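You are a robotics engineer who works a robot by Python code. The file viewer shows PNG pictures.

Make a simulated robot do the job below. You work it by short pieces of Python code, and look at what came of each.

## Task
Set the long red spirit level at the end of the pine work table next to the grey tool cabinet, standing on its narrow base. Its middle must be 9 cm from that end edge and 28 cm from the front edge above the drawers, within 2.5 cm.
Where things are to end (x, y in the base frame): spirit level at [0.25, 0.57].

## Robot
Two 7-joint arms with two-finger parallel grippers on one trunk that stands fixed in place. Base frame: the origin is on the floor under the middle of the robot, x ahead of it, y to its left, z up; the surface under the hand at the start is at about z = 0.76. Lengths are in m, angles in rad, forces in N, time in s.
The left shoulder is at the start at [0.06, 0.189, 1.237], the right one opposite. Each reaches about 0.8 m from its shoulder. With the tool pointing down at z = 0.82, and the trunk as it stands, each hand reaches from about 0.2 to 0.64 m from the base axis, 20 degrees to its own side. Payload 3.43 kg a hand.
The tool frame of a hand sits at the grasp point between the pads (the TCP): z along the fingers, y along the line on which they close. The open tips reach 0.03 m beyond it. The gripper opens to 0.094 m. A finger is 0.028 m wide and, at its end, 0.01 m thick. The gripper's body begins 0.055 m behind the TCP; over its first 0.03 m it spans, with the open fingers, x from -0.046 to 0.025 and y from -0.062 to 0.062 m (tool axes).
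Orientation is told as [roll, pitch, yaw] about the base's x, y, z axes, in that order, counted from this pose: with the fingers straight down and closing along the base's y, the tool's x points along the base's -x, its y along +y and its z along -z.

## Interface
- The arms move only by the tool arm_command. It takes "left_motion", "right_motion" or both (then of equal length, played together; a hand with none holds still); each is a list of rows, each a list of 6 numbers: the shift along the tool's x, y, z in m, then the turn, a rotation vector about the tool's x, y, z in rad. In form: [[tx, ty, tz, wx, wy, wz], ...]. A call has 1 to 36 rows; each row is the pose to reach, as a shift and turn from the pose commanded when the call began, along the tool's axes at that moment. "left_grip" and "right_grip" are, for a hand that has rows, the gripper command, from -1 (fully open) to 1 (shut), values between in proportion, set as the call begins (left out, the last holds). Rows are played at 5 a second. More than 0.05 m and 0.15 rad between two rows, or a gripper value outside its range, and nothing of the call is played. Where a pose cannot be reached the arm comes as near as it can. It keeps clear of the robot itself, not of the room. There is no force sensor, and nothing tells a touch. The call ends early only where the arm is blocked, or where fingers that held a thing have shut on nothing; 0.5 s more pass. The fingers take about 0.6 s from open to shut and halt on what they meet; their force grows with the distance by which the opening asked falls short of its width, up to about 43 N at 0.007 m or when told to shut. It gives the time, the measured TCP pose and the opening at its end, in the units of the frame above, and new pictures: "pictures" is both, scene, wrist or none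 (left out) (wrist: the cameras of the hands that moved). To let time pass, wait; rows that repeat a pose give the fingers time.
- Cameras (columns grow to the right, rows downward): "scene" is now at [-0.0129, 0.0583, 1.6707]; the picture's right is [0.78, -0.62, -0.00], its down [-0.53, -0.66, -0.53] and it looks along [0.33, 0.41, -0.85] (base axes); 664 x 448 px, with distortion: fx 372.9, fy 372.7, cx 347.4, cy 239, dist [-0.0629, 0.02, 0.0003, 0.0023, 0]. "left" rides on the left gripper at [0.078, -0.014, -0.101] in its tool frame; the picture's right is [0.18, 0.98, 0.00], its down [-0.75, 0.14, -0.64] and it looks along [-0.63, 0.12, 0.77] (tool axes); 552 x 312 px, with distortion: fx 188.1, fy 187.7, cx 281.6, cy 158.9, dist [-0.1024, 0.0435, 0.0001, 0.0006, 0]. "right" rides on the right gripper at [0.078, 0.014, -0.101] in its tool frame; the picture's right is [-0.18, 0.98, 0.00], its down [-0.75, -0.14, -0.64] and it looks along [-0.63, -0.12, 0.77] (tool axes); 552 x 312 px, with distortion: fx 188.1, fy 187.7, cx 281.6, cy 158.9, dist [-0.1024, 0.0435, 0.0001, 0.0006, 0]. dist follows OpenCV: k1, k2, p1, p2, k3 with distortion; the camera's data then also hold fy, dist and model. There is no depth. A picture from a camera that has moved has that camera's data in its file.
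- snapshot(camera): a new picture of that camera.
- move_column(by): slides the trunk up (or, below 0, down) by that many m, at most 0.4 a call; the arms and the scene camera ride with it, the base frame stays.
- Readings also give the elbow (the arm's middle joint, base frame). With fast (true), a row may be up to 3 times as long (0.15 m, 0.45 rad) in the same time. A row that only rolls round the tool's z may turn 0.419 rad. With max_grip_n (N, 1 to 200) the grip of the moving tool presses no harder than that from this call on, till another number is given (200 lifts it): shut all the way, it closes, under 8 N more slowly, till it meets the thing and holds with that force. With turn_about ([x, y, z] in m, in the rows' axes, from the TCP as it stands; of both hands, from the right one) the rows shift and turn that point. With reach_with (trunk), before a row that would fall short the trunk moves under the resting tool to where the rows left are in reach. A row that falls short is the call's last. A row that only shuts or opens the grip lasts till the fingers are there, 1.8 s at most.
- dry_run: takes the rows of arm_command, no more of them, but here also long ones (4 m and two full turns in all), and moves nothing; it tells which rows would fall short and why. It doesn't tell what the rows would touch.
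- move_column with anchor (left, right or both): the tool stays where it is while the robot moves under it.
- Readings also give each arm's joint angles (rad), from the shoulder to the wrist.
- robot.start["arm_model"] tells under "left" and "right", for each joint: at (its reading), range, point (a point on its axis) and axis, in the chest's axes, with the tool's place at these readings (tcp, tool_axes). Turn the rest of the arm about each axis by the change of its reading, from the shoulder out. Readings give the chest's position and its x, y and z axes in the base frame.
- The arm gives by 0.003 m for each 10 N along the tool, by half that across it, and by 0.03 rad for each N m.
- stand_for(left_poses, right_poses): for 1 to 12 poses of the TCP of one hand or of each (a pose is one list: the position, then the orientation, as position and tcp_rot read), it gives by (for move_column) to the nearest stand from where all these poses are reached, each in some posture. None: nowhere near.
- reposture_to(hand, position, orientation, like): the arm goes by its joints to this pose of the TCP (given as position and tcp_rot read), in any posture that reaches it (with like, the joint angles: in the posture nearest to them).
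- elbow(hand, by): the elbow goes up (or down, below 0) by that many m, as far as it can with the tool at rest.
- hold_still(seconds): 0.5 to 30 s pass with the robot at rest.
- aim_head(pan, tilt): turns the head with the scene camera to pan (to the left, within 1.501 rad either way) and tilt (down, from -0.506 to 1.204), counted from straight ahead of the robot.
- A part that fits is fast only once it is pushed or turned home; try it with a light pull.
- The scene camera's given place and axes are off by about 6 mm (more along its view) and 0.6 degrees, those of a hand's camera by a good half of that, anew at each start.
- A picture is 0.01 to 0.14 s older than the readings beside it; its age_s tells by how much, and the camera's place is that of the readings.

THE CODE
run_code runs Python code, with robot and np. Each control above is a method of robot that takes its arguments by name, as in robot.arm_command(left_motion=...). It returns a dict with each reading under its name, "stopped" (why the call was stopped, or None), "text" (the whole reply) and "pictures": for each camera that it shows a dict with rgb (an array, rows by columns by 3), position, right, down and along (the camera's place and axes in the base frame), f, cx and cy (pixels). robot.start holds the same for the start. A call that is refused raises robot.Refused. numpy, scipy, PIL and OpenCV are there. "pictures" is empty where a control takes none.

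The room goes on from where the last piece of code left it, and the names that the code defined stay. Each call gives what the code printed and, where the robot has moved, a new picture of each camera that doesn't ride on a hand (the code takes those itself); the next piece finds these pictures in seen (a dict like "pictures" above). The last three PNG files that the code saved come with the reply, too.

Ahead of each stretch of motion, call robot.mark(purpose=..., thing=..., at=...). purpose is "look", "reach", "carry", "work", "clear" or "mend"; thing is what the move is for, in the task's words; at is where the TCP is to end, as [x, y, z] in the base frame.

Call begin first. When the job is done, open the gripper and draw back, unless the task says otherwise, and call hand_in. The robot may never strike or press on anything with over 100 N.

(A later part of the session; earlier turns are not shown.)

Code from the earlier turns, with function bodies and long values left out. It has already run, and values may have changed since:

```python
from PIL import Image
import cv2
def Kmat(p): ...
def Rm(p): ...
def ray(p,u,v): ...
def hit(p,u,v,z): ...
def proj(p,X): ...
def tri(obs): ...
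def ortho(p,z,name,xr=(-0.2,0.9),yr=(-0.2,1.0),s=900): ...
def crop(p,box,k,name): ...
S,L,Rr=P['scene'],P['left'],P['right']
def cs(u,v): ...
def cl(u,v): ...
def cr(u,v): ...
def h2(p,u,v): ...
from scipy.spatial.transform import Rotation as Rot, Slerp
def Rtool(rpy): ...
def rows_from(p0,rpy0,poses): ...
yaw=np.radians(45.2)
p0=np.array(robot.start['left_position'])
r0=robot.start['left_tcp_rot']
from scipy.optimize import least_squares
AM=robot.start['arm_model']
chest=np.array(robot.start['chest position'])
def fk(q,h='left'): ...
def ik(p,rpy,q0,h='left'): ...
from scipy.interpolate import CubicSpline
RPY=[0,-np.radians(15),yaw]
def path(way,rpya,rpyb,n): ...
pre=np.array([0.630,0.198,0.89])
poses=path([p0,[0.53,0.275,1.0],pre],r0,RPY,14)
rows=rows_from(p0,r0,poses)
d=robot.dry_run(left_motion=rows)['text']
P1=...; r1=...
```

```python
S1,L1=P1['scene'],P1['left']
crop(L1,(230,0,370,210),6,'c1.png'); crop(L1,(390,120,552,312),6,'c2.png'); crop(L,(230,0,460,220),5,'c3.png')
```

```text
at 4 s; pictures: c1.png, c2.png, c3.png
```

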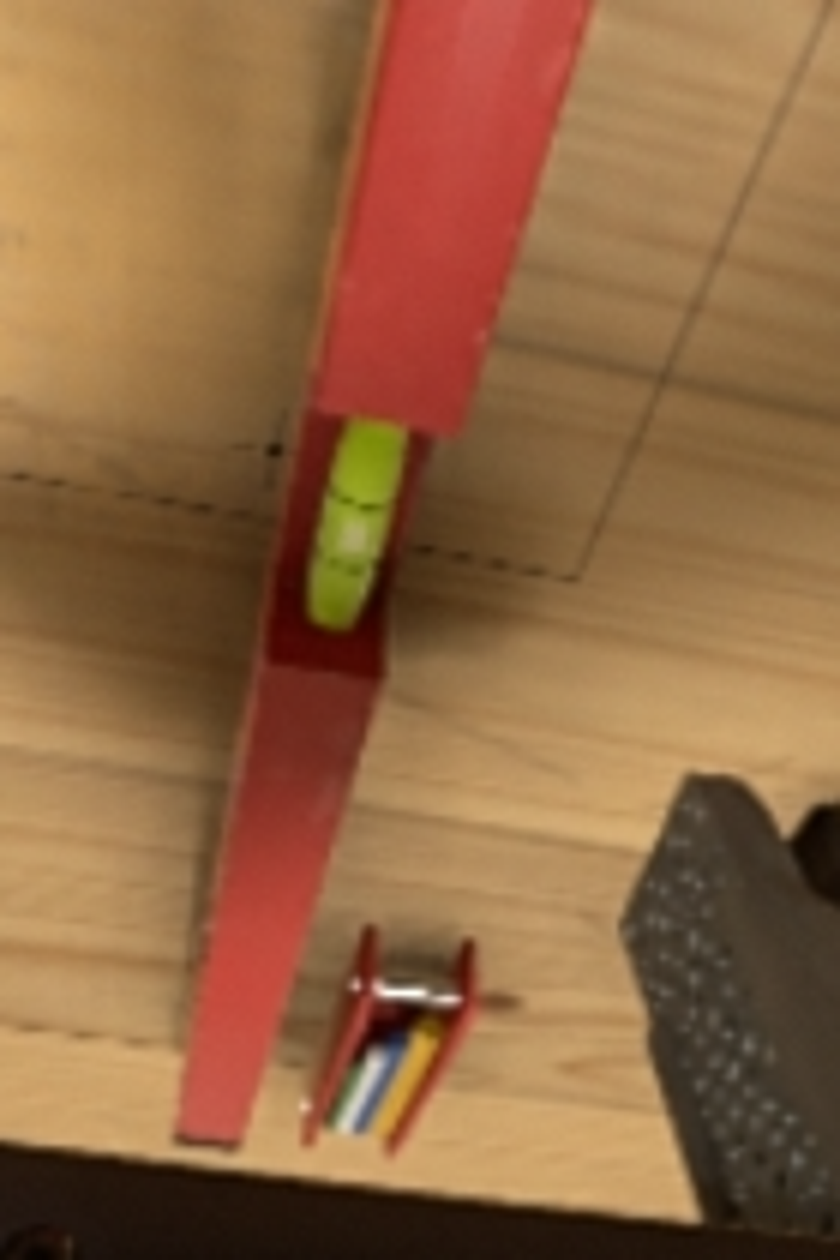

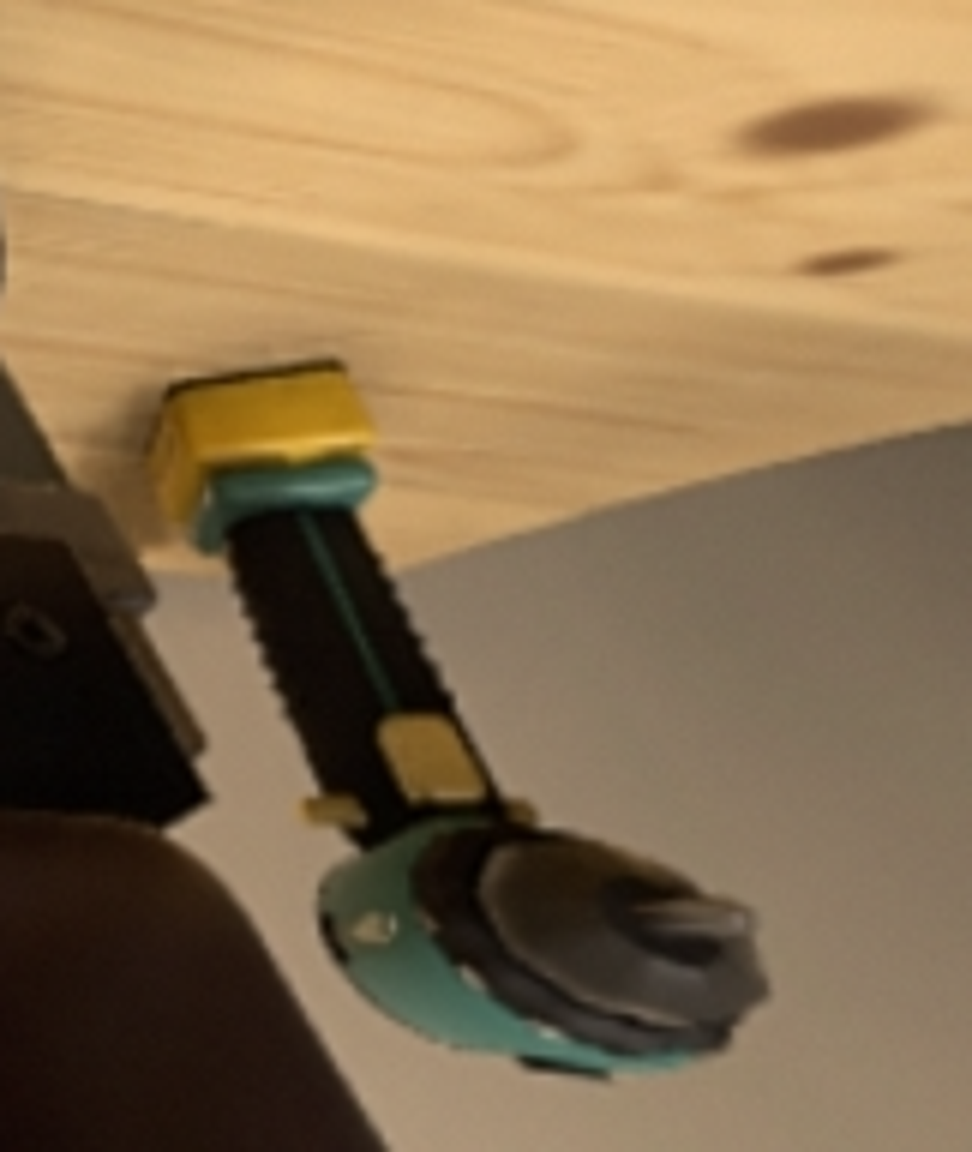

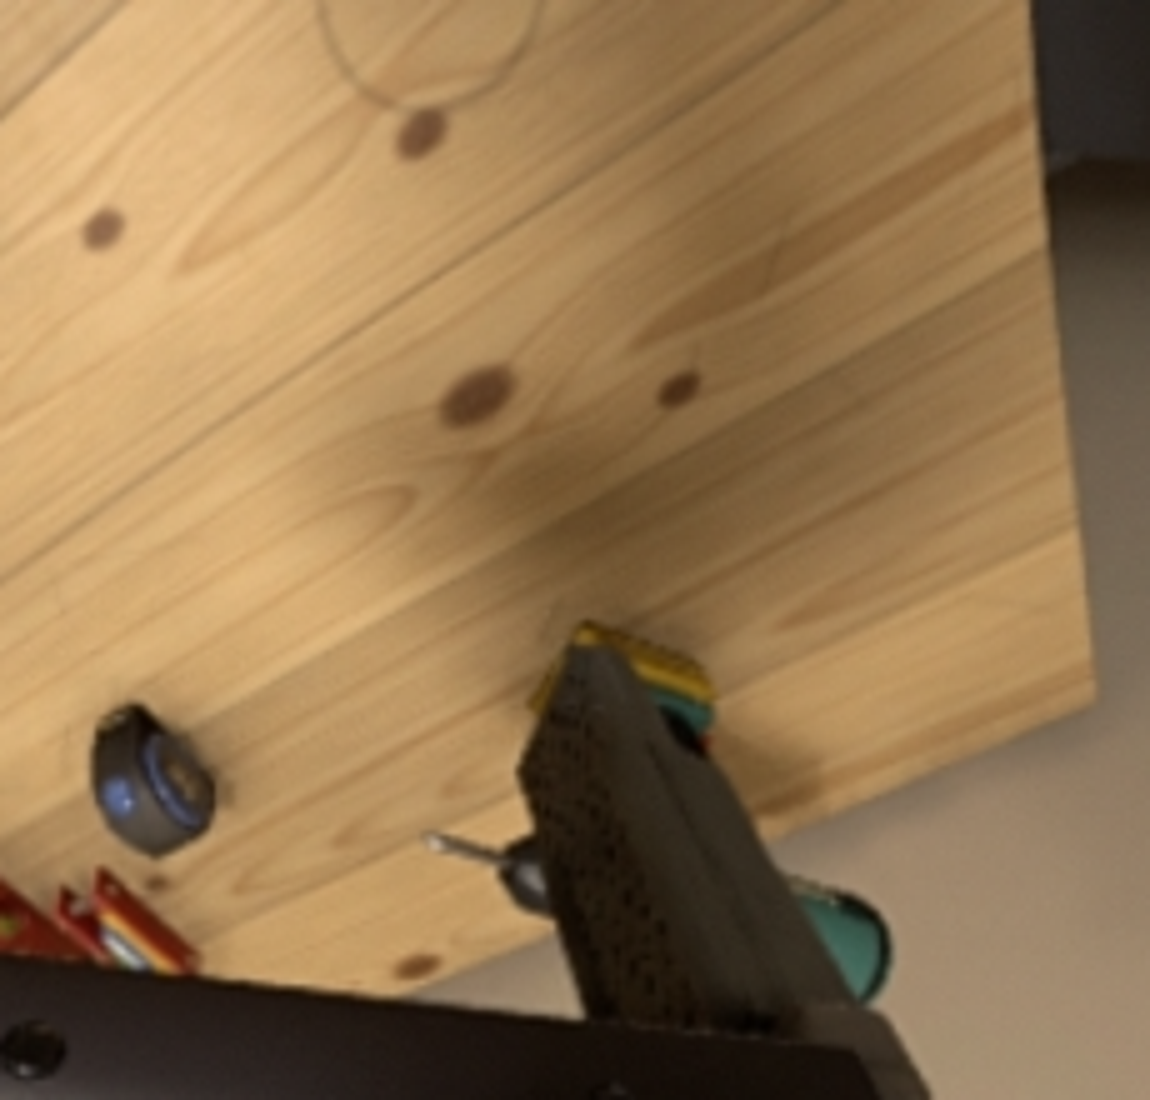

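```python
def mk(p,x0,y0,k): return lambda u,v:(p,x0+(u+.5)/k-.5,y0+(v+.5)/k-.5)
c1=mk(L1,230,0,6); c2=mk(L1,390,120,6); c3=mk(L,230,0,5); s1=mk(S1,200,80,4)
for p,n in ((S,0),(S1,0),(L,1),(L1,1),(Rr,2)): p['id']=n
tab={'knotA':[c3(103,229),h2(S,778,562)],
 'knotB':[c3(421,134),s1(586,732)],
 'knotC':[c3(478,396),s1(639,614),c2(833,125)],
 'knotD':[c3(679,389),s1(545,554),c2(847,262)],
 'knotE':[c3(416,967),s1(918,317),h2(Rr,992,301)],
 'knotF':[c3(155,884),cs(80,180),c1(502,1002)],
 'pen1':[cs(187,500),c1(577,579)],
 'pen2':[cs(205,752),cl(553,287)],
 'farc':[c3(1097,699),s1(422,264)]}
# level points: (along in half lengths or notch, across(+ left), top)
lev=[((-1,1,0,0),[cs(356,1108),cl(187,78),cr(187,117)]),
     ((-1,-1,1,0),[cs(465,1068),cl(62,153),cr(145,275)]),
     ((-1,-1,0,0),[cs(412,1113),cr(132,190)]),
     ((1,1,1,0),[cs(287,70),c1(240,1149)]),((1,-1,1,0),[cs(334,72),c1(175,1142)]),
     ((1,1,0,0),[cs(254,145)]),
     ((1,1,1,1),[cs(331,465),c1(385,678)]),((1,-1,1,1),[cs(386,467),c1(262,662)]),
     ((-1,1,1,1),[cs(350,566),c1(464,436)]),((-1,-1,1,1),[cs(402,569),c1(313,410)])]
free={'bit':[c3(427,840),s1(788,403),c2(742,918)]}
def corr(p,e):
    e=e[p['id']]; R=Rm(p); q=dict(p); q['position']=p['position']+R.T@e[:3]
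    R2=Rot.from_rotvec(e[3:]).as_matrix().T@R; q['right'],q['down'],q['along']=R2; return q
def levpt(l,zt,k):
    cx,cy,a,Ln,W,H,N=l; d=np.array([np.cos(a),np.sin(a),0]); n=np.array([-np.sin(a),np.cos(a),0])
    return np.array([cx,cy,zt])+d*k[0]*(N if k[3] else Ln)/2+n*k[1]*W/2+np.array([0,0,H*k[2]])
def solve():
    def res(x):
        e=x[:18].reshape(3,6); zt=x[18]; l=x[19:26]; i=26; out=[]
        for k,o in tab.items():
            X=[x[i],x[i+1],zt]; i+=2
            for p,u,v in o: out+=list((proj(corr(p,e),X)[0]-[u,v])/.5)
        for k,o in free.items():
            X=x[i:i+3]; i+=3
            for p,u,v in o: out+=list((proj(corr(p,e),X)[0]-[u,v])/1.)
        for k,o in lev:
            for p,u,v in o: out+=list((proj(corr(p,e),levpt(l,zt,k))[0]-[u,v])/.5)
        sg=np.array([[.004,.004,.006,.007,.007,.007],[.002,.002,.003,.004,.004,.004],[.002,.002,.003,.004,.004,.004]])
        return np.r_[out,(e/sg).ravel(),(zt-.76)/.01]
    x0=np.r_[np.zeros(18),.76,.63,.2,.79,.445,.021,.05,.045,np.ravel([hit(*o[0],.76)[:2] for o in tab.values()]),np.ravel([tri(o)[0] for o in free.values()])]
    s=least_squares(res,x0,x_scale=0.01); sd=np.sqrt(np.diag(np.linalg.inv(s.jac.T@s.jac)))
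    print('rms',np.sqrt(np.mean(s.fun**2)),'max',abs(s.fun).max()); print(s.x[:18].reshape(3,6)); print('zt',s.x[18],sd[18],'level',s.x[19:26],sd[19:26]); print('free',s.x[-3*len(free):])
    return s.x
x=solve(); E=x[:18].reshape(3,6); zt=x[18]; LV=x[19:26]
def H(o,z=None): return hit(corr(o[0],E),o[1],o[2],zt if z is None else z)
def T(os): return tri([(corr(p,E),u,v) for p,u,v in os])
endpts=np.array([H(o) for o in [s1(422,264),s1(244,1014),c3(1097,699),c3(1030,3)]]); frpts=np.array([H(o) for o in [s1(244,1014),h2(S,820,699),h2(S,1326,750),h2(L,252,2),h2(L,2,345),h2(Rr,625,2),h2(Rr,462,262)]])
print(endpts,endpts[:,1]-endpts[:,0]); print(frpts,frpts[:,0]+frpts[:,1])
print('drill top switch',T([s1(686,245),c2(565,1070)]))
print('drill base corner',T([s1(665,474),c2(340,360)]))
```

```text
rms 0.568855681640392 max 1.9037887958666602
[[-0.0026 -0.0035  0.0011  0.0057 -0.0021  0.0017]
 [ 0.0002 -0.0008 -0.0011  0.0009 -0.0019  0.0009]
 [-0.0003  0.0013  0.0032 -0.0017 -0.0033 -0.001 ]]
zt 0.7614132735659128 0.002212764955429723 level [0.631  0.2035 0.7841 0.4448 0.0215 0.0488 0.0477] [0.0012 0.0012 0.0029 0.0017 0.0004 0.001  0.0006]
free [0.4858 0.4865 0.9372]
[[ 0.465   0.8986  0.7614]
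 [-0.0019  0.4288  0.7614]
 [ 0.4647  0.8986  0.7614]
 [ 0.2161  0.65    0.7614]] [0.4336 0.4306 0.4339 0.4339]
[[-0.0019  0.4288  0.7614]
 [ 0.2616  0.1674  0.7614]
 [ 0.6925 -0.2652  0.7614]
 [ 0.3154  0.1177  0.7614]
 [ 0.8357 -0.3975  0.7614]
 [ 0.3339  0.0954  0.7614]
 [ 0.5575 -0.1318  0.7614]] [0.4269 0.429  0.4273 0.4331 0.4382 0.4292 0.4257]
drill top switch (array([0.5073, 0.6141, 0.9653]), [array([ 0., -0.]), array([ 0. , -0.1])])
drill base corner (array([0.4772, 0.589 , 0.7648]), [array([-0.1,  0.2]), array([-0.2,  0.3])])
at 4 s; pictures: none, as the robot has not moved
```

```python
RPYg=[0,-np.radians(15),0.785]
g=np.array([0.6277,0.2006,0.8015])
rows=rows_from(pre,RPY,path([pre,g],RPY,RPYg,6))
d=robot.dry_run(left_motion=rows)['text']; print(d)
if 'every row' in d:
    robot.mark(purpose='reach',thing='long red spirit level',at=g.tolist())
    r=robot.arm_command(left_motion=rows,left_grip=-0.15); print(r['text'])
    if r['stopped'] is None and np.linalg.norm(np.array(r['left_position'])-g)<0.004:
        r=robot.arm_command(left_motion=[[0]*6],left_grip=1,pictures='both'); print(r['text'])
        P2=r['pictures']; r2=r; crop(P2['left'],(0,0,552,312),2,'l2.png')
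```

```text
every row is in reach
time_s: 5.6
left_position: [0.6274, 0.1999, 0.8023]
left_tcp_rot: [-0.004, -0.261, 0.79]
left_finger_gap: 0.0542
left_joint angles: [-0.051, 1.649, 0.084, 0.606, -0.321, 0.649, 1.082]
left_elbow: [0.3668, 0.1717, 1.1642]
right_position: [0.4124, 0.0292, 1.0695]
right_tcp_rot: [-0.001, 0.002, 0.0]
right_finger_gap: 0.0938
right_joint angles: [-0.553, 0.387, 0.515, 1.511, -0.002, 0.728, 0.555]
right_elbow: [0.2354, -0.0798, 1.4552]
left joints allow a turn about the tool's z of: [4.014, -1.92]
trunk travel left (down, up): [-0.809, 0.181]
chest position: [0.0021, -0.0001, 1.2375]
chest axes: [[1.0, 0.0, -0.0023], [0.0, 1.0, -0.0006], [0.0023, 0.0006, 1.0]]
head pan, tilt: [0.897, 1.014]
time_s: 6.2
left_position: [0.6274, 0.2003, 0.8023]
left_tcp_rot: [-0.002, -0.26, 0.783]
left_finger_gap: 0.0267
left_joint angles: [-0.051, 1.653, 0.082, 0.604, -0.321, 0.651, 1.073]
left_elbow: [0.3668, 0.1717, 1.1642]
right_position: [0.4123, 0.0291, 1.0696]
right_tcp_rot: [-0.001, 0.002, 0.0]
right_finger_gap: 0.0938
right_joint angles: [-0.553, 0.387, 0.515, 1.511, -0.002, 0.728, 0.555]
right_elbow: [0.2361, -0.0783, 1.4562]
left joints allow a turn about the tool's z of: [4.014, -1.92]
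trunk travel left (down, up): [-0.809, 0.181]
chest position: [0.0019, -0.0002, 1.2375]
chest axes: [[1.0, 0.0, -0.0021], [0.0, 1.0, -0.0004], [0.0021, 0.0004, 1.0]]
head pan, tilt: [0.897, 1.014]
at 6 s; pictures: scene, l2.png
```

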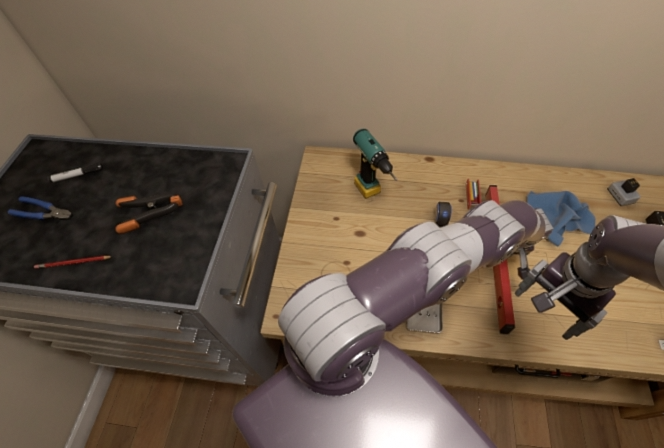

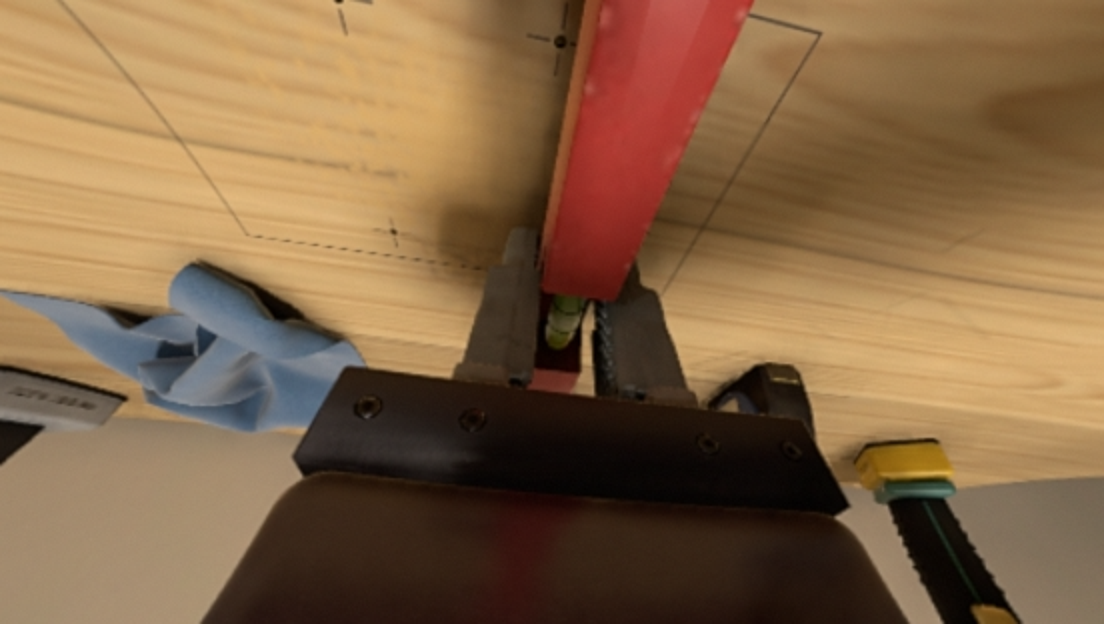

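```python
r=robot.snapshot(camera='left'); print(r['text']); L2=r['pictures']['left']; L2['id']=1; r2=r; crop(L2,(0,0,552,312),2,'l2.png')
C=np.array([-0.002,0.431]); eu=np.array([1,-1])/2**.5; ev=np.array([1,1])/2**.5
def uvz(p): p=np.array(p); return np.array([(p[:2]-C)@eu,(p[:2]-C)@ev,p[2]])
def xyz(u,v,z): return np.r_[C+u*eu+v*ev,z]
print('grasp',uvz(g),'level',uvz([*LV[:2],zt]),'target',uvz([.255,.567,zt]))
print('bit',uvz([0.4858,0.4865,0.9372]),'drill switch',uvz([0.5073,0.6141,0.9653]),'drill rear',uvz(H(s1(615,235),0.937)),'base',uvz(H(s1(618,415))))
print('tape',uvz(T([cl(985,537),h2(S,889,425),h2(Rr,909,242)])[0]))
print('right tcp',uvz(r1['right_position']),'base axis',uvz([0,0,0]))
print('handle end',uvz(T([s1(290,415),h2(L,1054,70)])[0]))
for z in (.85,.9,.95,1.0): print(z,'handle',uvz(H(s1(305,425),z)),uvz(H(s1(178,903),z)),'cab top',uvz(H(s1(206,278),z)))
```

```text
taken
grasp [0.6082 0.2823 0.8015] level [0.6084 0.2868 0.7614] target [0.0856 0.2779 0.7614]
bit [0.3057 0.3842 0.9372] drill switch [0.2307 0.4896 0.9653] drill rear [0.1792 0.5244 0.937 ] base [0.1849 0.5096 0.7614]
tape [0.4539 0.3781 0.8208]
right tcp [0.5771 0.0089 1.0695] base axis [ 0.3062 -0.3033  0.    ]
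handle end [-0.0366  0.3916  0.8675]
0.85 handle [-0.0311  0.4009  0.85  ] [-0.0281  0.0337  0.85  ] cab top [-0.1405  0.5389  0.85  ]
0.9 handle [-0.0137  0.3602  0.9   ] [-0.0109  0.0154  0.9   ] cab top [-0.1165  0.4898  0.9   ]
0.95 handle [0.0037 0.3195 0.95  ] [ 0.0063 -0.003   0.95  ] cab top [-0.0924  0.4407  0.95  ]
1.0 handle [0.0211 0.2788 1.    ] [ 0.0235 -0.0213  1.    ] cab top [-0.0684  0.3916  1.    ]
at 6 s; pictures: l2.png
```

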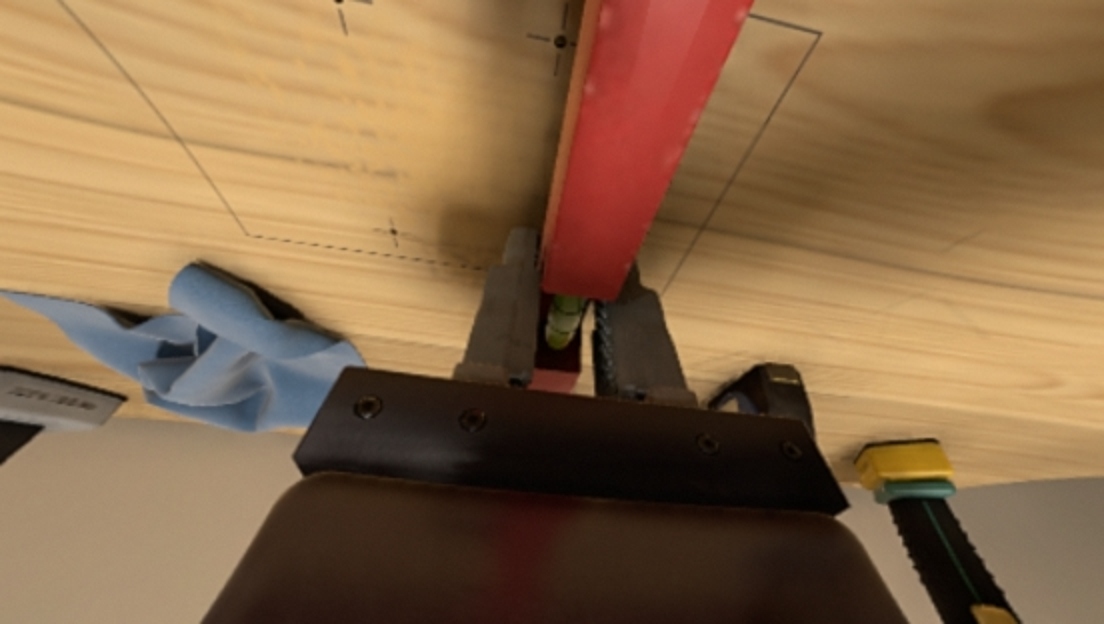

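```python
L2c=corr(L2,E)
box=(220,0,400,210);k=6
im=np.array(Image.fromarray(L2['rgb']).crop(box).resize(((box[2]-box[0])*k,(box[3]-box[1])*k),Image.BICUBIC))
im=(255*(im/255.)**0.6).astype(np.uint8); Image.fromarray(im).save('g_raw.png')
def line(im,p,a,b,col,box=box,k=k):
    uv=(proj(p,np.linspace(a,b,30))+.5-box[:2])*k
    uv=uv[(abs(uv)<3000).all(1)]
    cv2.polylines(im,[uv.astype(np.int32)],False,col,1)
for s in(1,-1):
    for t,col in((1,(0,255,255)),(0,(0,0,255))):
        line(im,L2c,levpt(LV,zt,(-.45,s,t,0)),levpt(LV,zt,(.3,s,t,0)),col)
    line(im,L2c,levpt(LV,zt,(s,1,1,1)),levpt(LV,zt,(s,-1,1,1)),(0,255,255))
pt=np.array([0.6274,0.2003,0.8023]); Rt=Rtool([-0.002,-0.26,0.783])
for s in(1,-1):
    cs_=[pt+Rt@np.array([a,s*0.01335,b]) for a,b in[(.014,-.03),(.014,.03),(-.014,.03),(-.014,-.03)]]
    for a,b in zip(cs_,cs_[1:]): line(im,L2c,a,b,(0,255,0))
Image.fromarray(im).save('g_ov.png')
print({k:v for k,v in r2.items() if k!='pictures'})
r=robot.snapshot(camera='right'); crop(r['pictures']['right'],(260,50,500,220),5,'r2.png')
```

```text
{'stopped': None, 'text': 'taken', 'taken': ''}
at 6 s; pictures: g_raw.png, g_ov.png, r2.png
```

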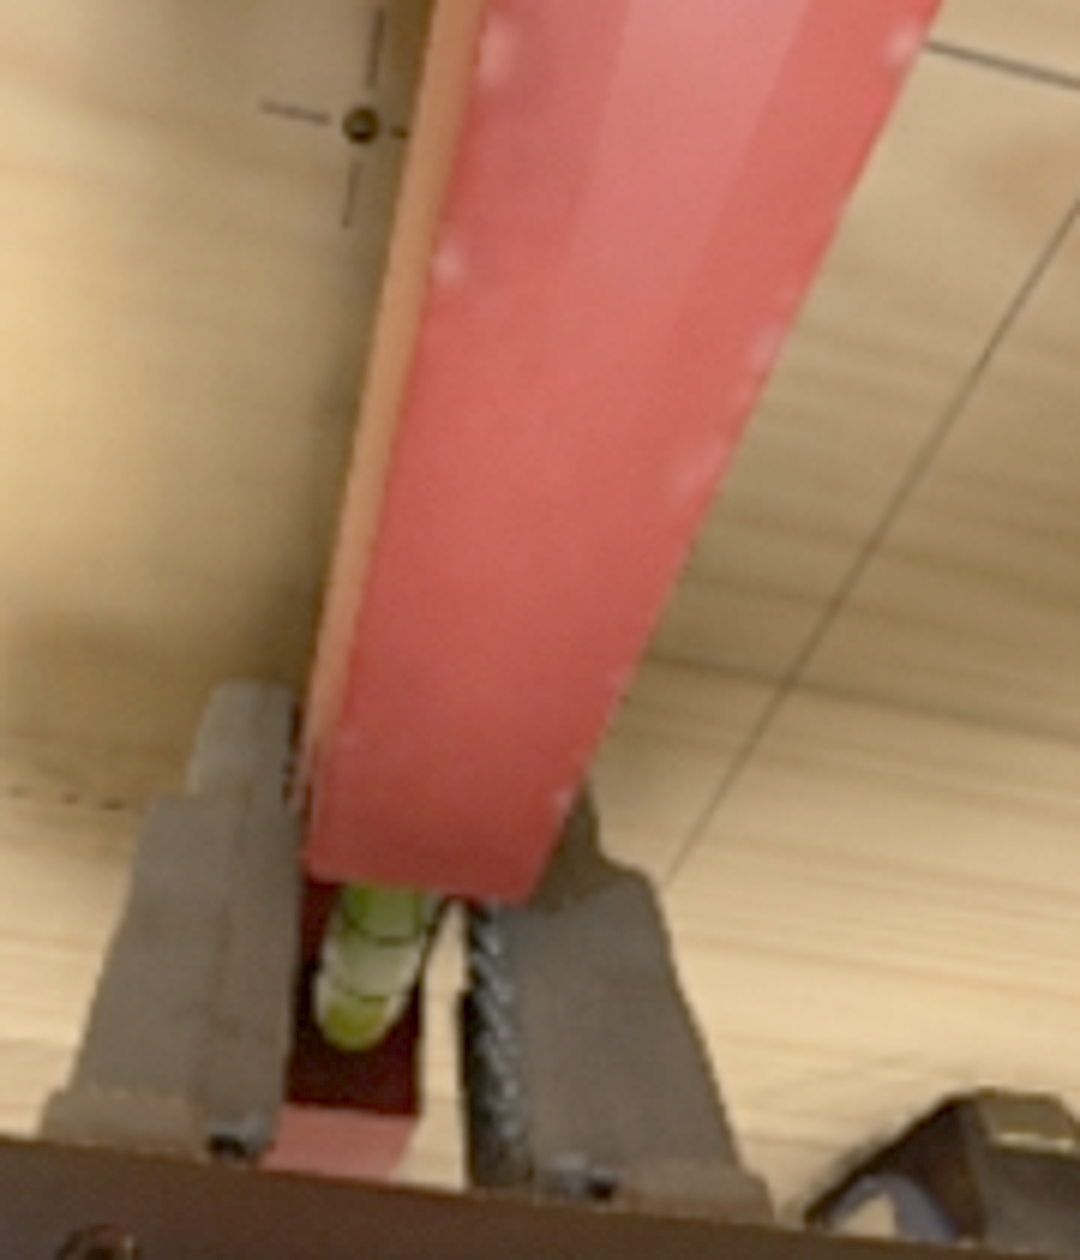

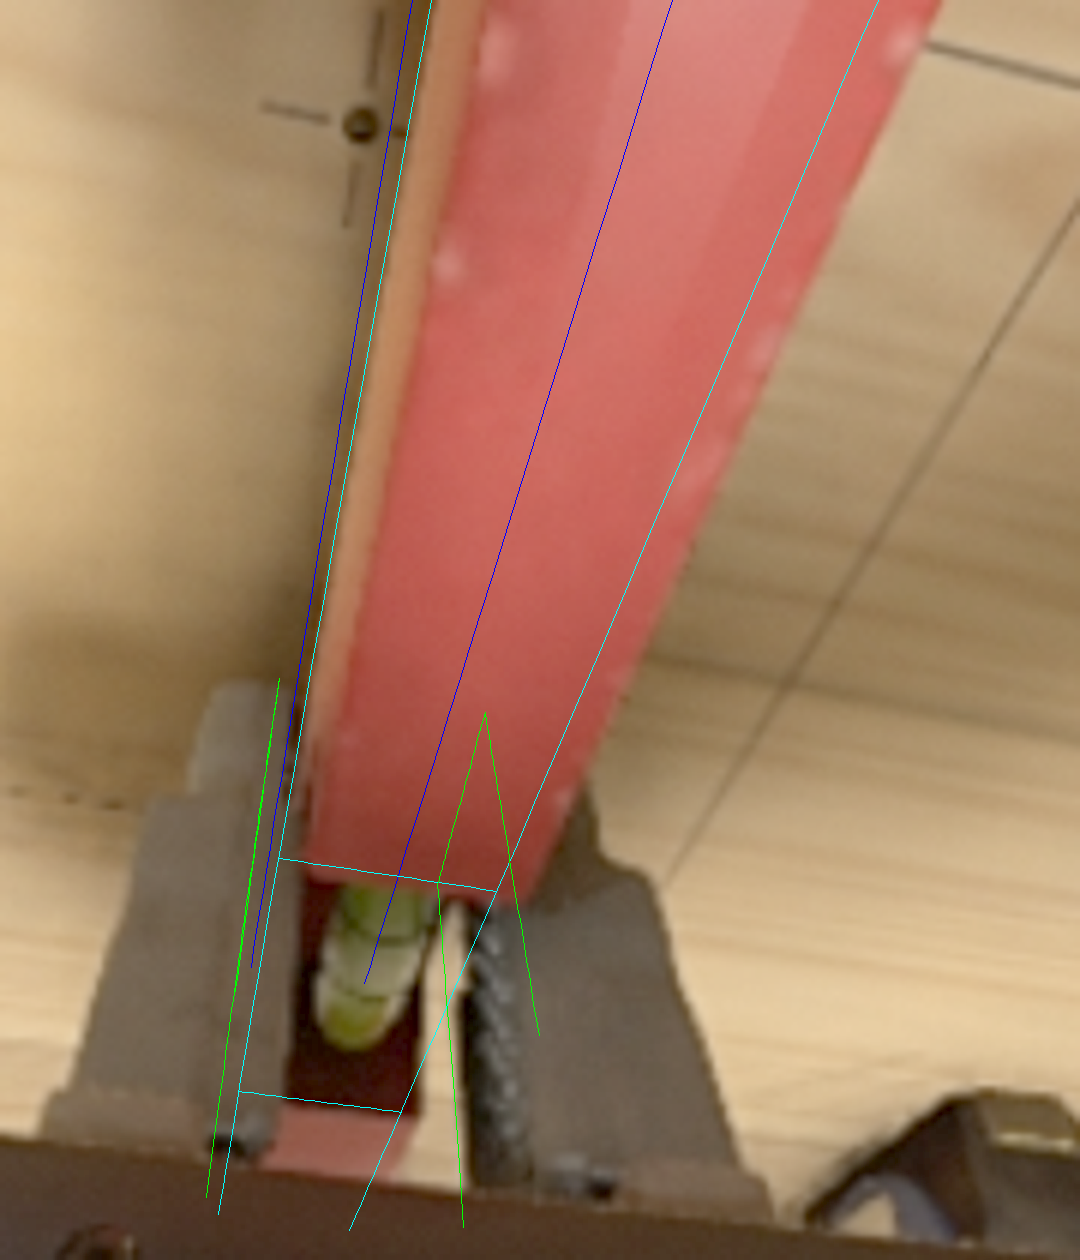

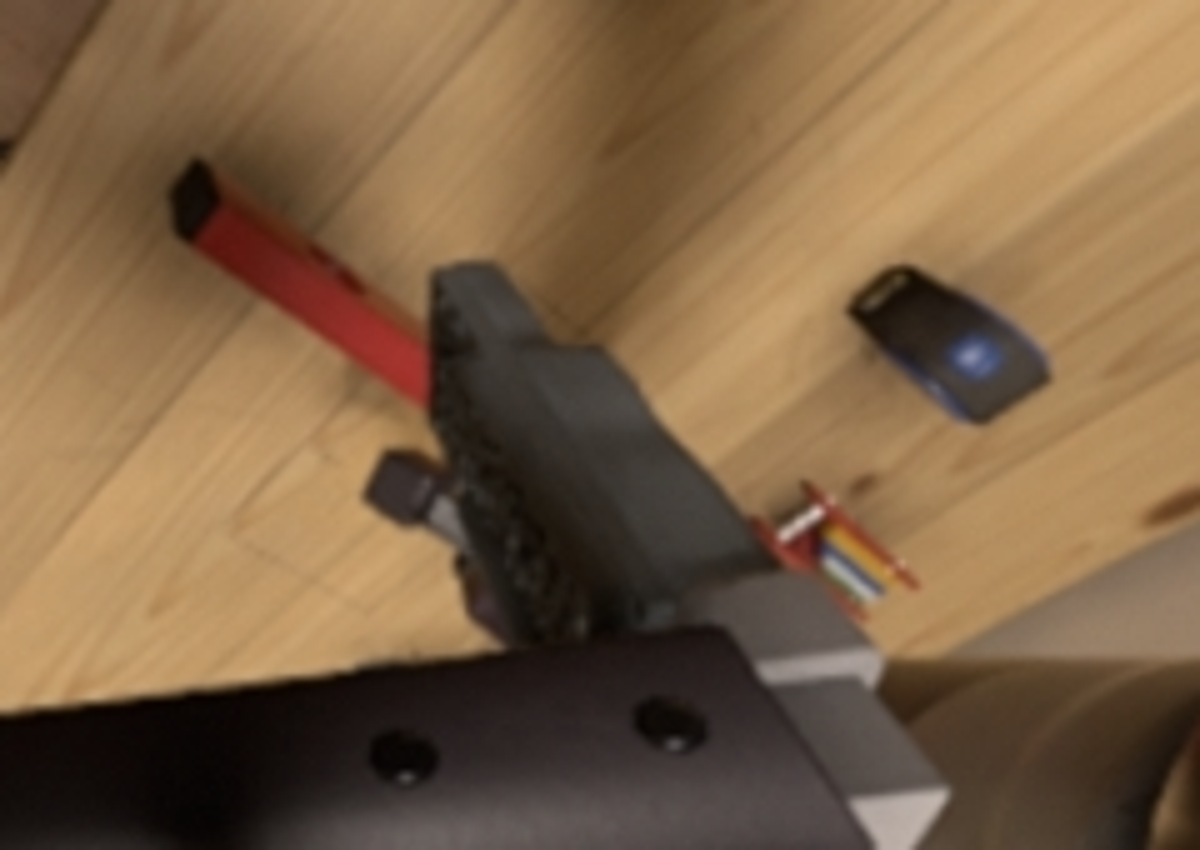

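```python
up=xyz(0.603,0.281,0.885)
rows=rows_from(g,RPYg,path([g,up],RPYg,RPYg,5))
robot.mark(purpose='carry',thing='long red spirit level',at=[0.253,0.563,0.801])
r=robot.arm_command(left_motion=rows,pictures='both'); print(r['text'])
P3=r['pictures']; r3=r; P3['left']['id']=1; P3['scene']['id']=0
P3['right']=robot.snapshot(camera='right')['pictures']['right']; P3['right']['id']=2
crop(P3['left'],(0,0,552,312),2,'l3.png')
def overlay(p,r,box,k,name):
    pn=np.array(r['left_position']); Rn=Rtool(r['left_tcp_rot']); f=lambda kk: pn+Rn@Rt.T@(levpt(LV,zt,kk)-pt)
    im=np.array(Image.fromarray(p['rgb']).crop(box).resize(((box[2]-box[0])*k,(box[3]-box[1])*k),Image.BICUBIC)); pc=corr(p,E)
    for s in(1,-1):
        for t in(0,1):
            line(im,pc,f((-1,s,t,0)),f((1,s,t,0)),(0,255,255),box,k); line(im,pc,f((s,1,t,0)),f((s,-1,t,0)),(0,255,255),box,k)
        line(im,pc,f((s,1,1,1)),f((s,-1,1,1)),(0,255,255),box,k)
    Image.fromarray(im).save(name)
overlay(P3['scene'],r3,(460,160,600,350),5,'s3.png'); overlay(P3['right'],r3,(260,60,460,220),5,'r3.png')
```

```text
time_s: 7.5
left_position: [0.6214, 0.2026, 0.8864]
left_tcp_rot: [-0.002, -0.258, 0.783]
left_finger_gap: 0.0267
left_joint angles: [-0.044, 1.276, 0.216, 0.899, -0.34, 0.597, 1.096]
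left_elbow: [0.3718, 0.1727, 1.2596]
right_position: [0.4126, 0.0294, 1.0694]
right_tcp_rot: [-0.001, 0.002, 0.0]
right_finger_gap: 0.0938
right_joint angles: [-0.555, 0.387, 0.515, 1.511, -0.002, 0.728, 0.555]
right_elbow: [0.2351, -0.0785, 1.4562]
left joints allow a turn about the tool's z of: [4.014, -1.92]
trunk travel left (down, up): [-0.809, 0.181]
chest position: [0.0026, 0.0001, 1.2374]
chest axes: [[1.0, 0.0, -0.0027], [0.0, 1.0, -0.0007], [0.0027, 0.0007, 1.0]]
head pan, tilt: [0.897, 1.014]
at 8 s; pictures: scene, l3.png, s3.png, r3.png
```

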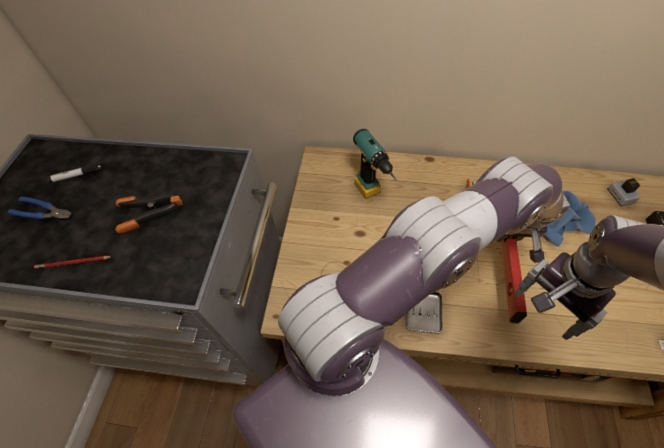

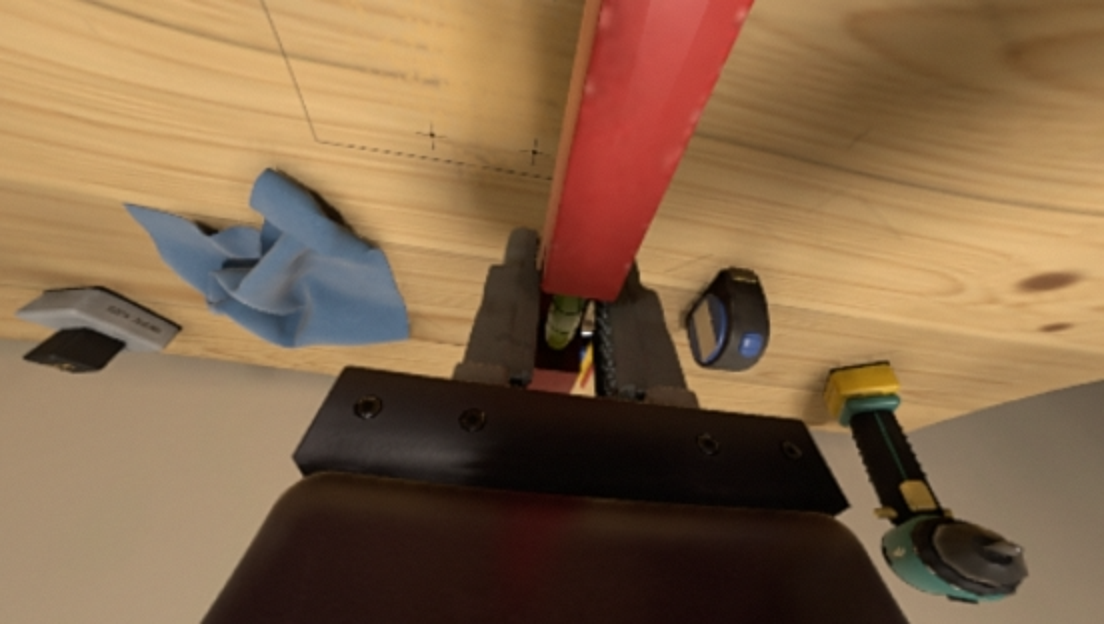

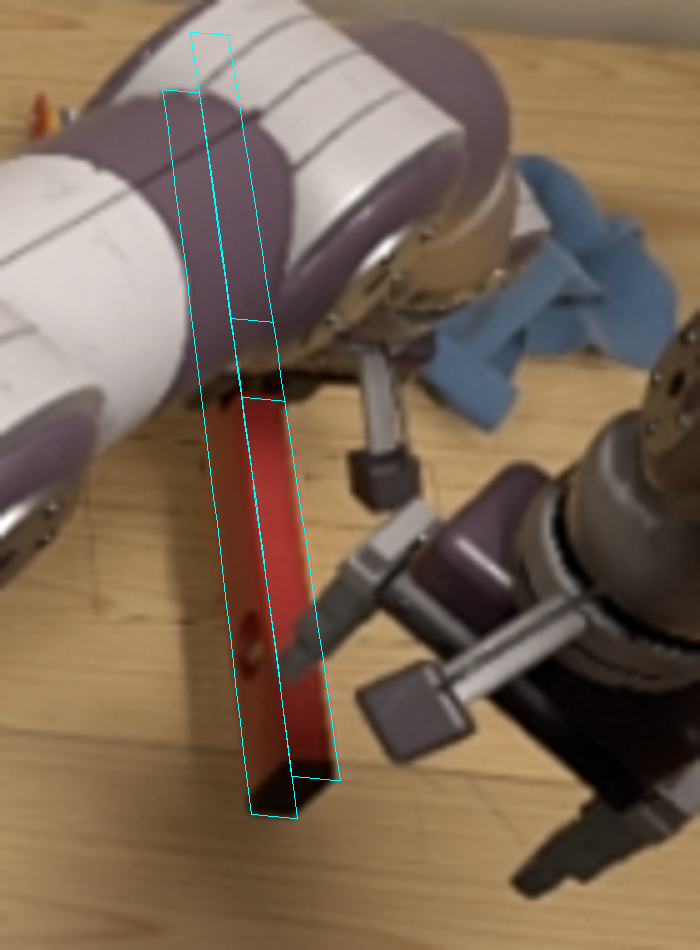

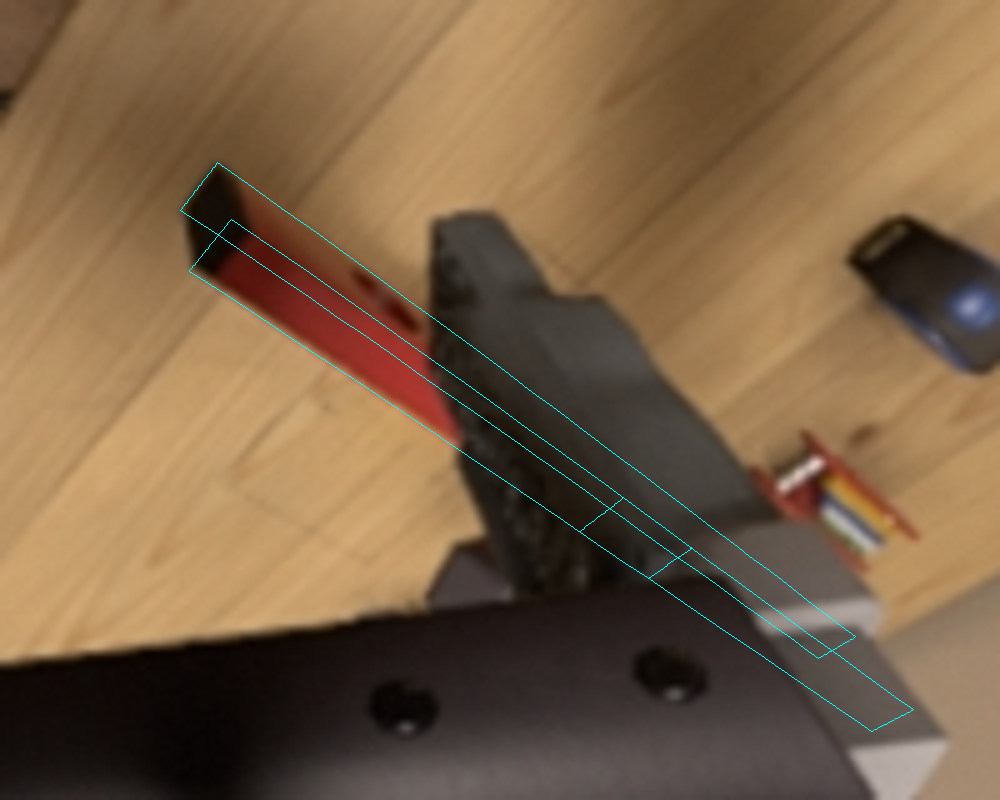

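```python
Sc=corr(P3['scene'],E)
xr=(-0.1,0.6);yr=(0.15,0.95);s=1300
im=ortho(Sc,zt,'o3.png',xr,yr,s)
cen=uvz([.255,.567,zt])
q=np.array([xyz(cen[0]+a*.011,cen[1]+b*.2225,zt) for a,b in[(1,1),(1,-1),(-1,-1),(-1,1)]])
cv2.polylines(im,[np.int32(np.c_[(yr[1]-q[:,1])*s,(xr[1]-q[:,0])*s])],True,(255,0,0),1); Image.fromarray(im).save('o3.png')
way=[up,xyz(.52,.28,.965),xyz(.41,.277,1.035),xyz(.29,.275,1.065),xyz(.17,.274,1.056),xyz(.100,.274,0.995),xyz(.087,.274,.90)]
poses=path(way,RPYg,RPYg,24)
print(np.array([uvz(p) for p,_ in poses]).round(3))
rows=rows_from(up,RPYg,poses+[(xyz(.087,.274,.85),RPYg),(xyz(.087,.274,.80),RPYg)])
print(robot.dry_run(left_motion=rows)['text'])
```

```text
[[0.601 0.281 0.887]
 [0.594 0.281 0.895]
 [0.582 0.281 0.906]
 [0.567 0.281 0.921]
 [0.549 0.281 0.939]
 [0.526 0.28  0.959]
 [0.5   0.28  0.981]
 [0.471 0.279 1.002]
 [0.437 0.278 1.022]
 [0.4   0.277 1.039]
 [0.36  0.276 1.052]
 [0.318 0.275 1.061]
 [0.276 0.275 1.067]
 [0.234 0.274 1.068]
 [0.194 0.274 1.063]
 [0.157 0.274 1.05 ]
 [0.127 0.274 1.029]
 [0.105 0.274 1.004]
 [0.093 0.274 0.976]
 [0.088 0.274 0.951]
 [0.087 0.274 0.929]
 [0.087 0.274 0.913]
 [0.087 0.274 0.903]
 [0.087 0.274 0.9  ]]
every row is in reach
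at 8 s; pictures: scene, o3.png
```

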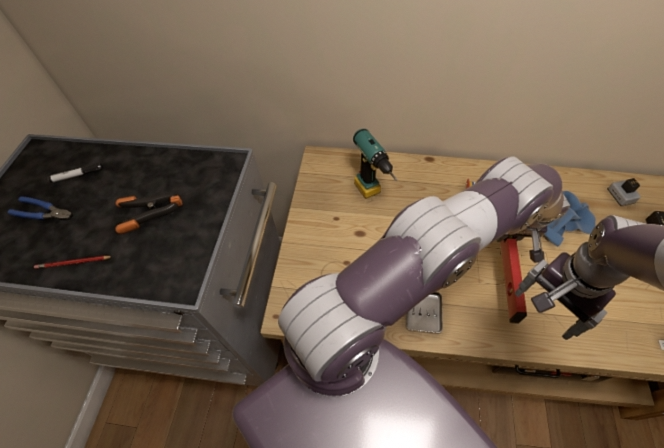

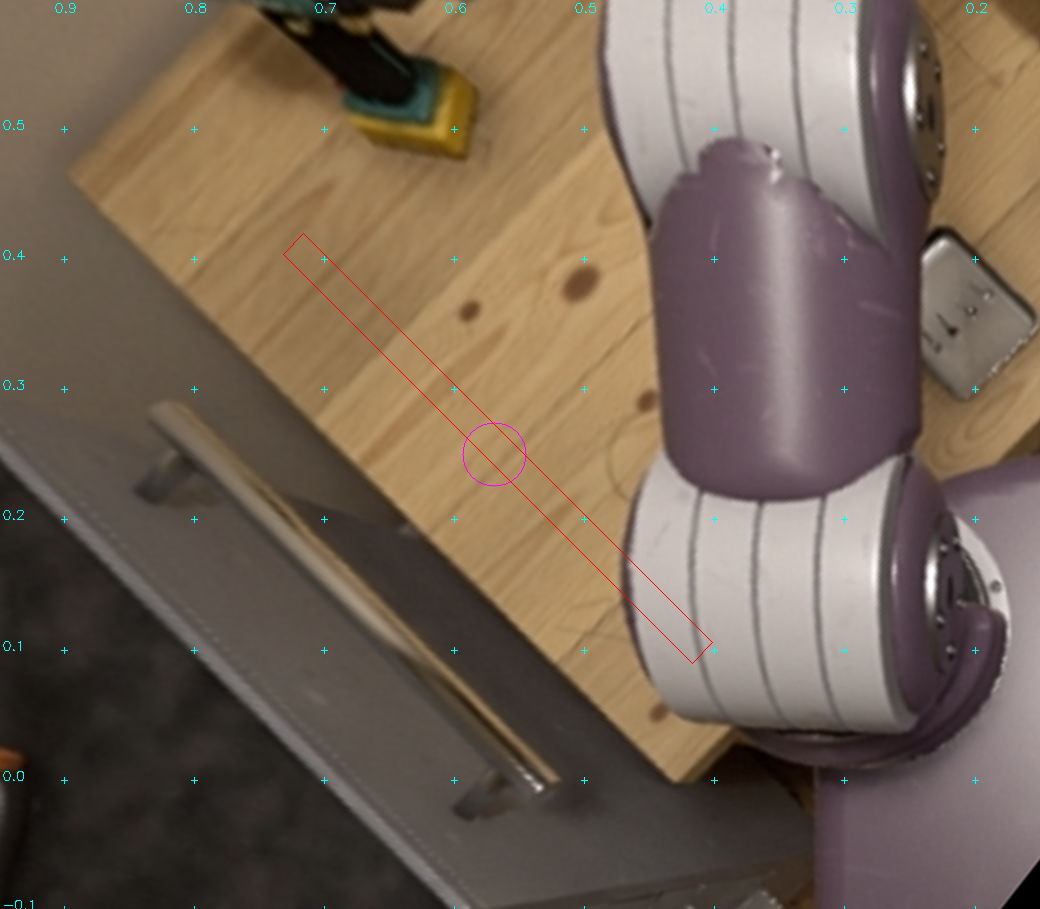

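```python
hov=xyz(.087,.274,.865)
way=[up,xyz(.52,.28,.965),xyz(.41,.277,1.035),xyz(.29,.275,1.063),xyz(.17,.274,1.054),xyz(.101,.274,0.995),xyz(.088,.274,.93),hov]
poses=path(way,RPYg,RPYg,26)
rows=rows_from(up,RPYg,poses)
robot.mark(purpose='carry',thing='long red spirit level',at=xyz(.087,.274,.801).tolist())
r=robot.arm_command(left_motion=rows,pictures='both'); print(r['text'])
P4=r['pictures']; r4=r; P4['left']['id']=1; P4['scene']['id']=0
crop(P4['left'],(0,0,552,312),3,'l4.png'); overlay(P4['scene'],r4,(220,110,420,360),4,'s4.png')
```

```text
time_s: 13.0
left_position: [0.2531, 0.5647, 0.8678]
left_tcp_rot: [-0.002, -0.258, 0.783]
left_finger_gap: 0.0001
left_joint angles: [1.141, 0.646, 1.045, 1.117, 0.791, 0.127, -1.131]
left_elbow: [0.1627, 0.4179, 1.3109]
right_position: [0.4125, 0.03, 1.0694]
right_tcp_rot: [-0.001, 0.002, 0.0]
right_finger_gap: 0.0938
right_joint angles: [-0.55, 0.391, 0.515, 1.508, 0.0, 0.728, 0.55]
right_elbow: [0.2355, -0.0822, 1.4548]
left joints allow a turn about the tool's z of: [2.443, -5.934]
trunk travel left (down, up): [-0.809, 0.181]
chest position: [0.0014, 0.0027, 1.2369]
chest axes: [[1.0, 0.0, -0.0012], [0.0, 1.0, -0.002], [0.0012, 0.002, 1.0]]
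head pan, tilt: [0.897, 1.014]
stopped in row 26 (left hand): the held thing left the tool; the commanded pose is now the measured one
at 13 s; pictures: scene, l4.png, s4.png
```

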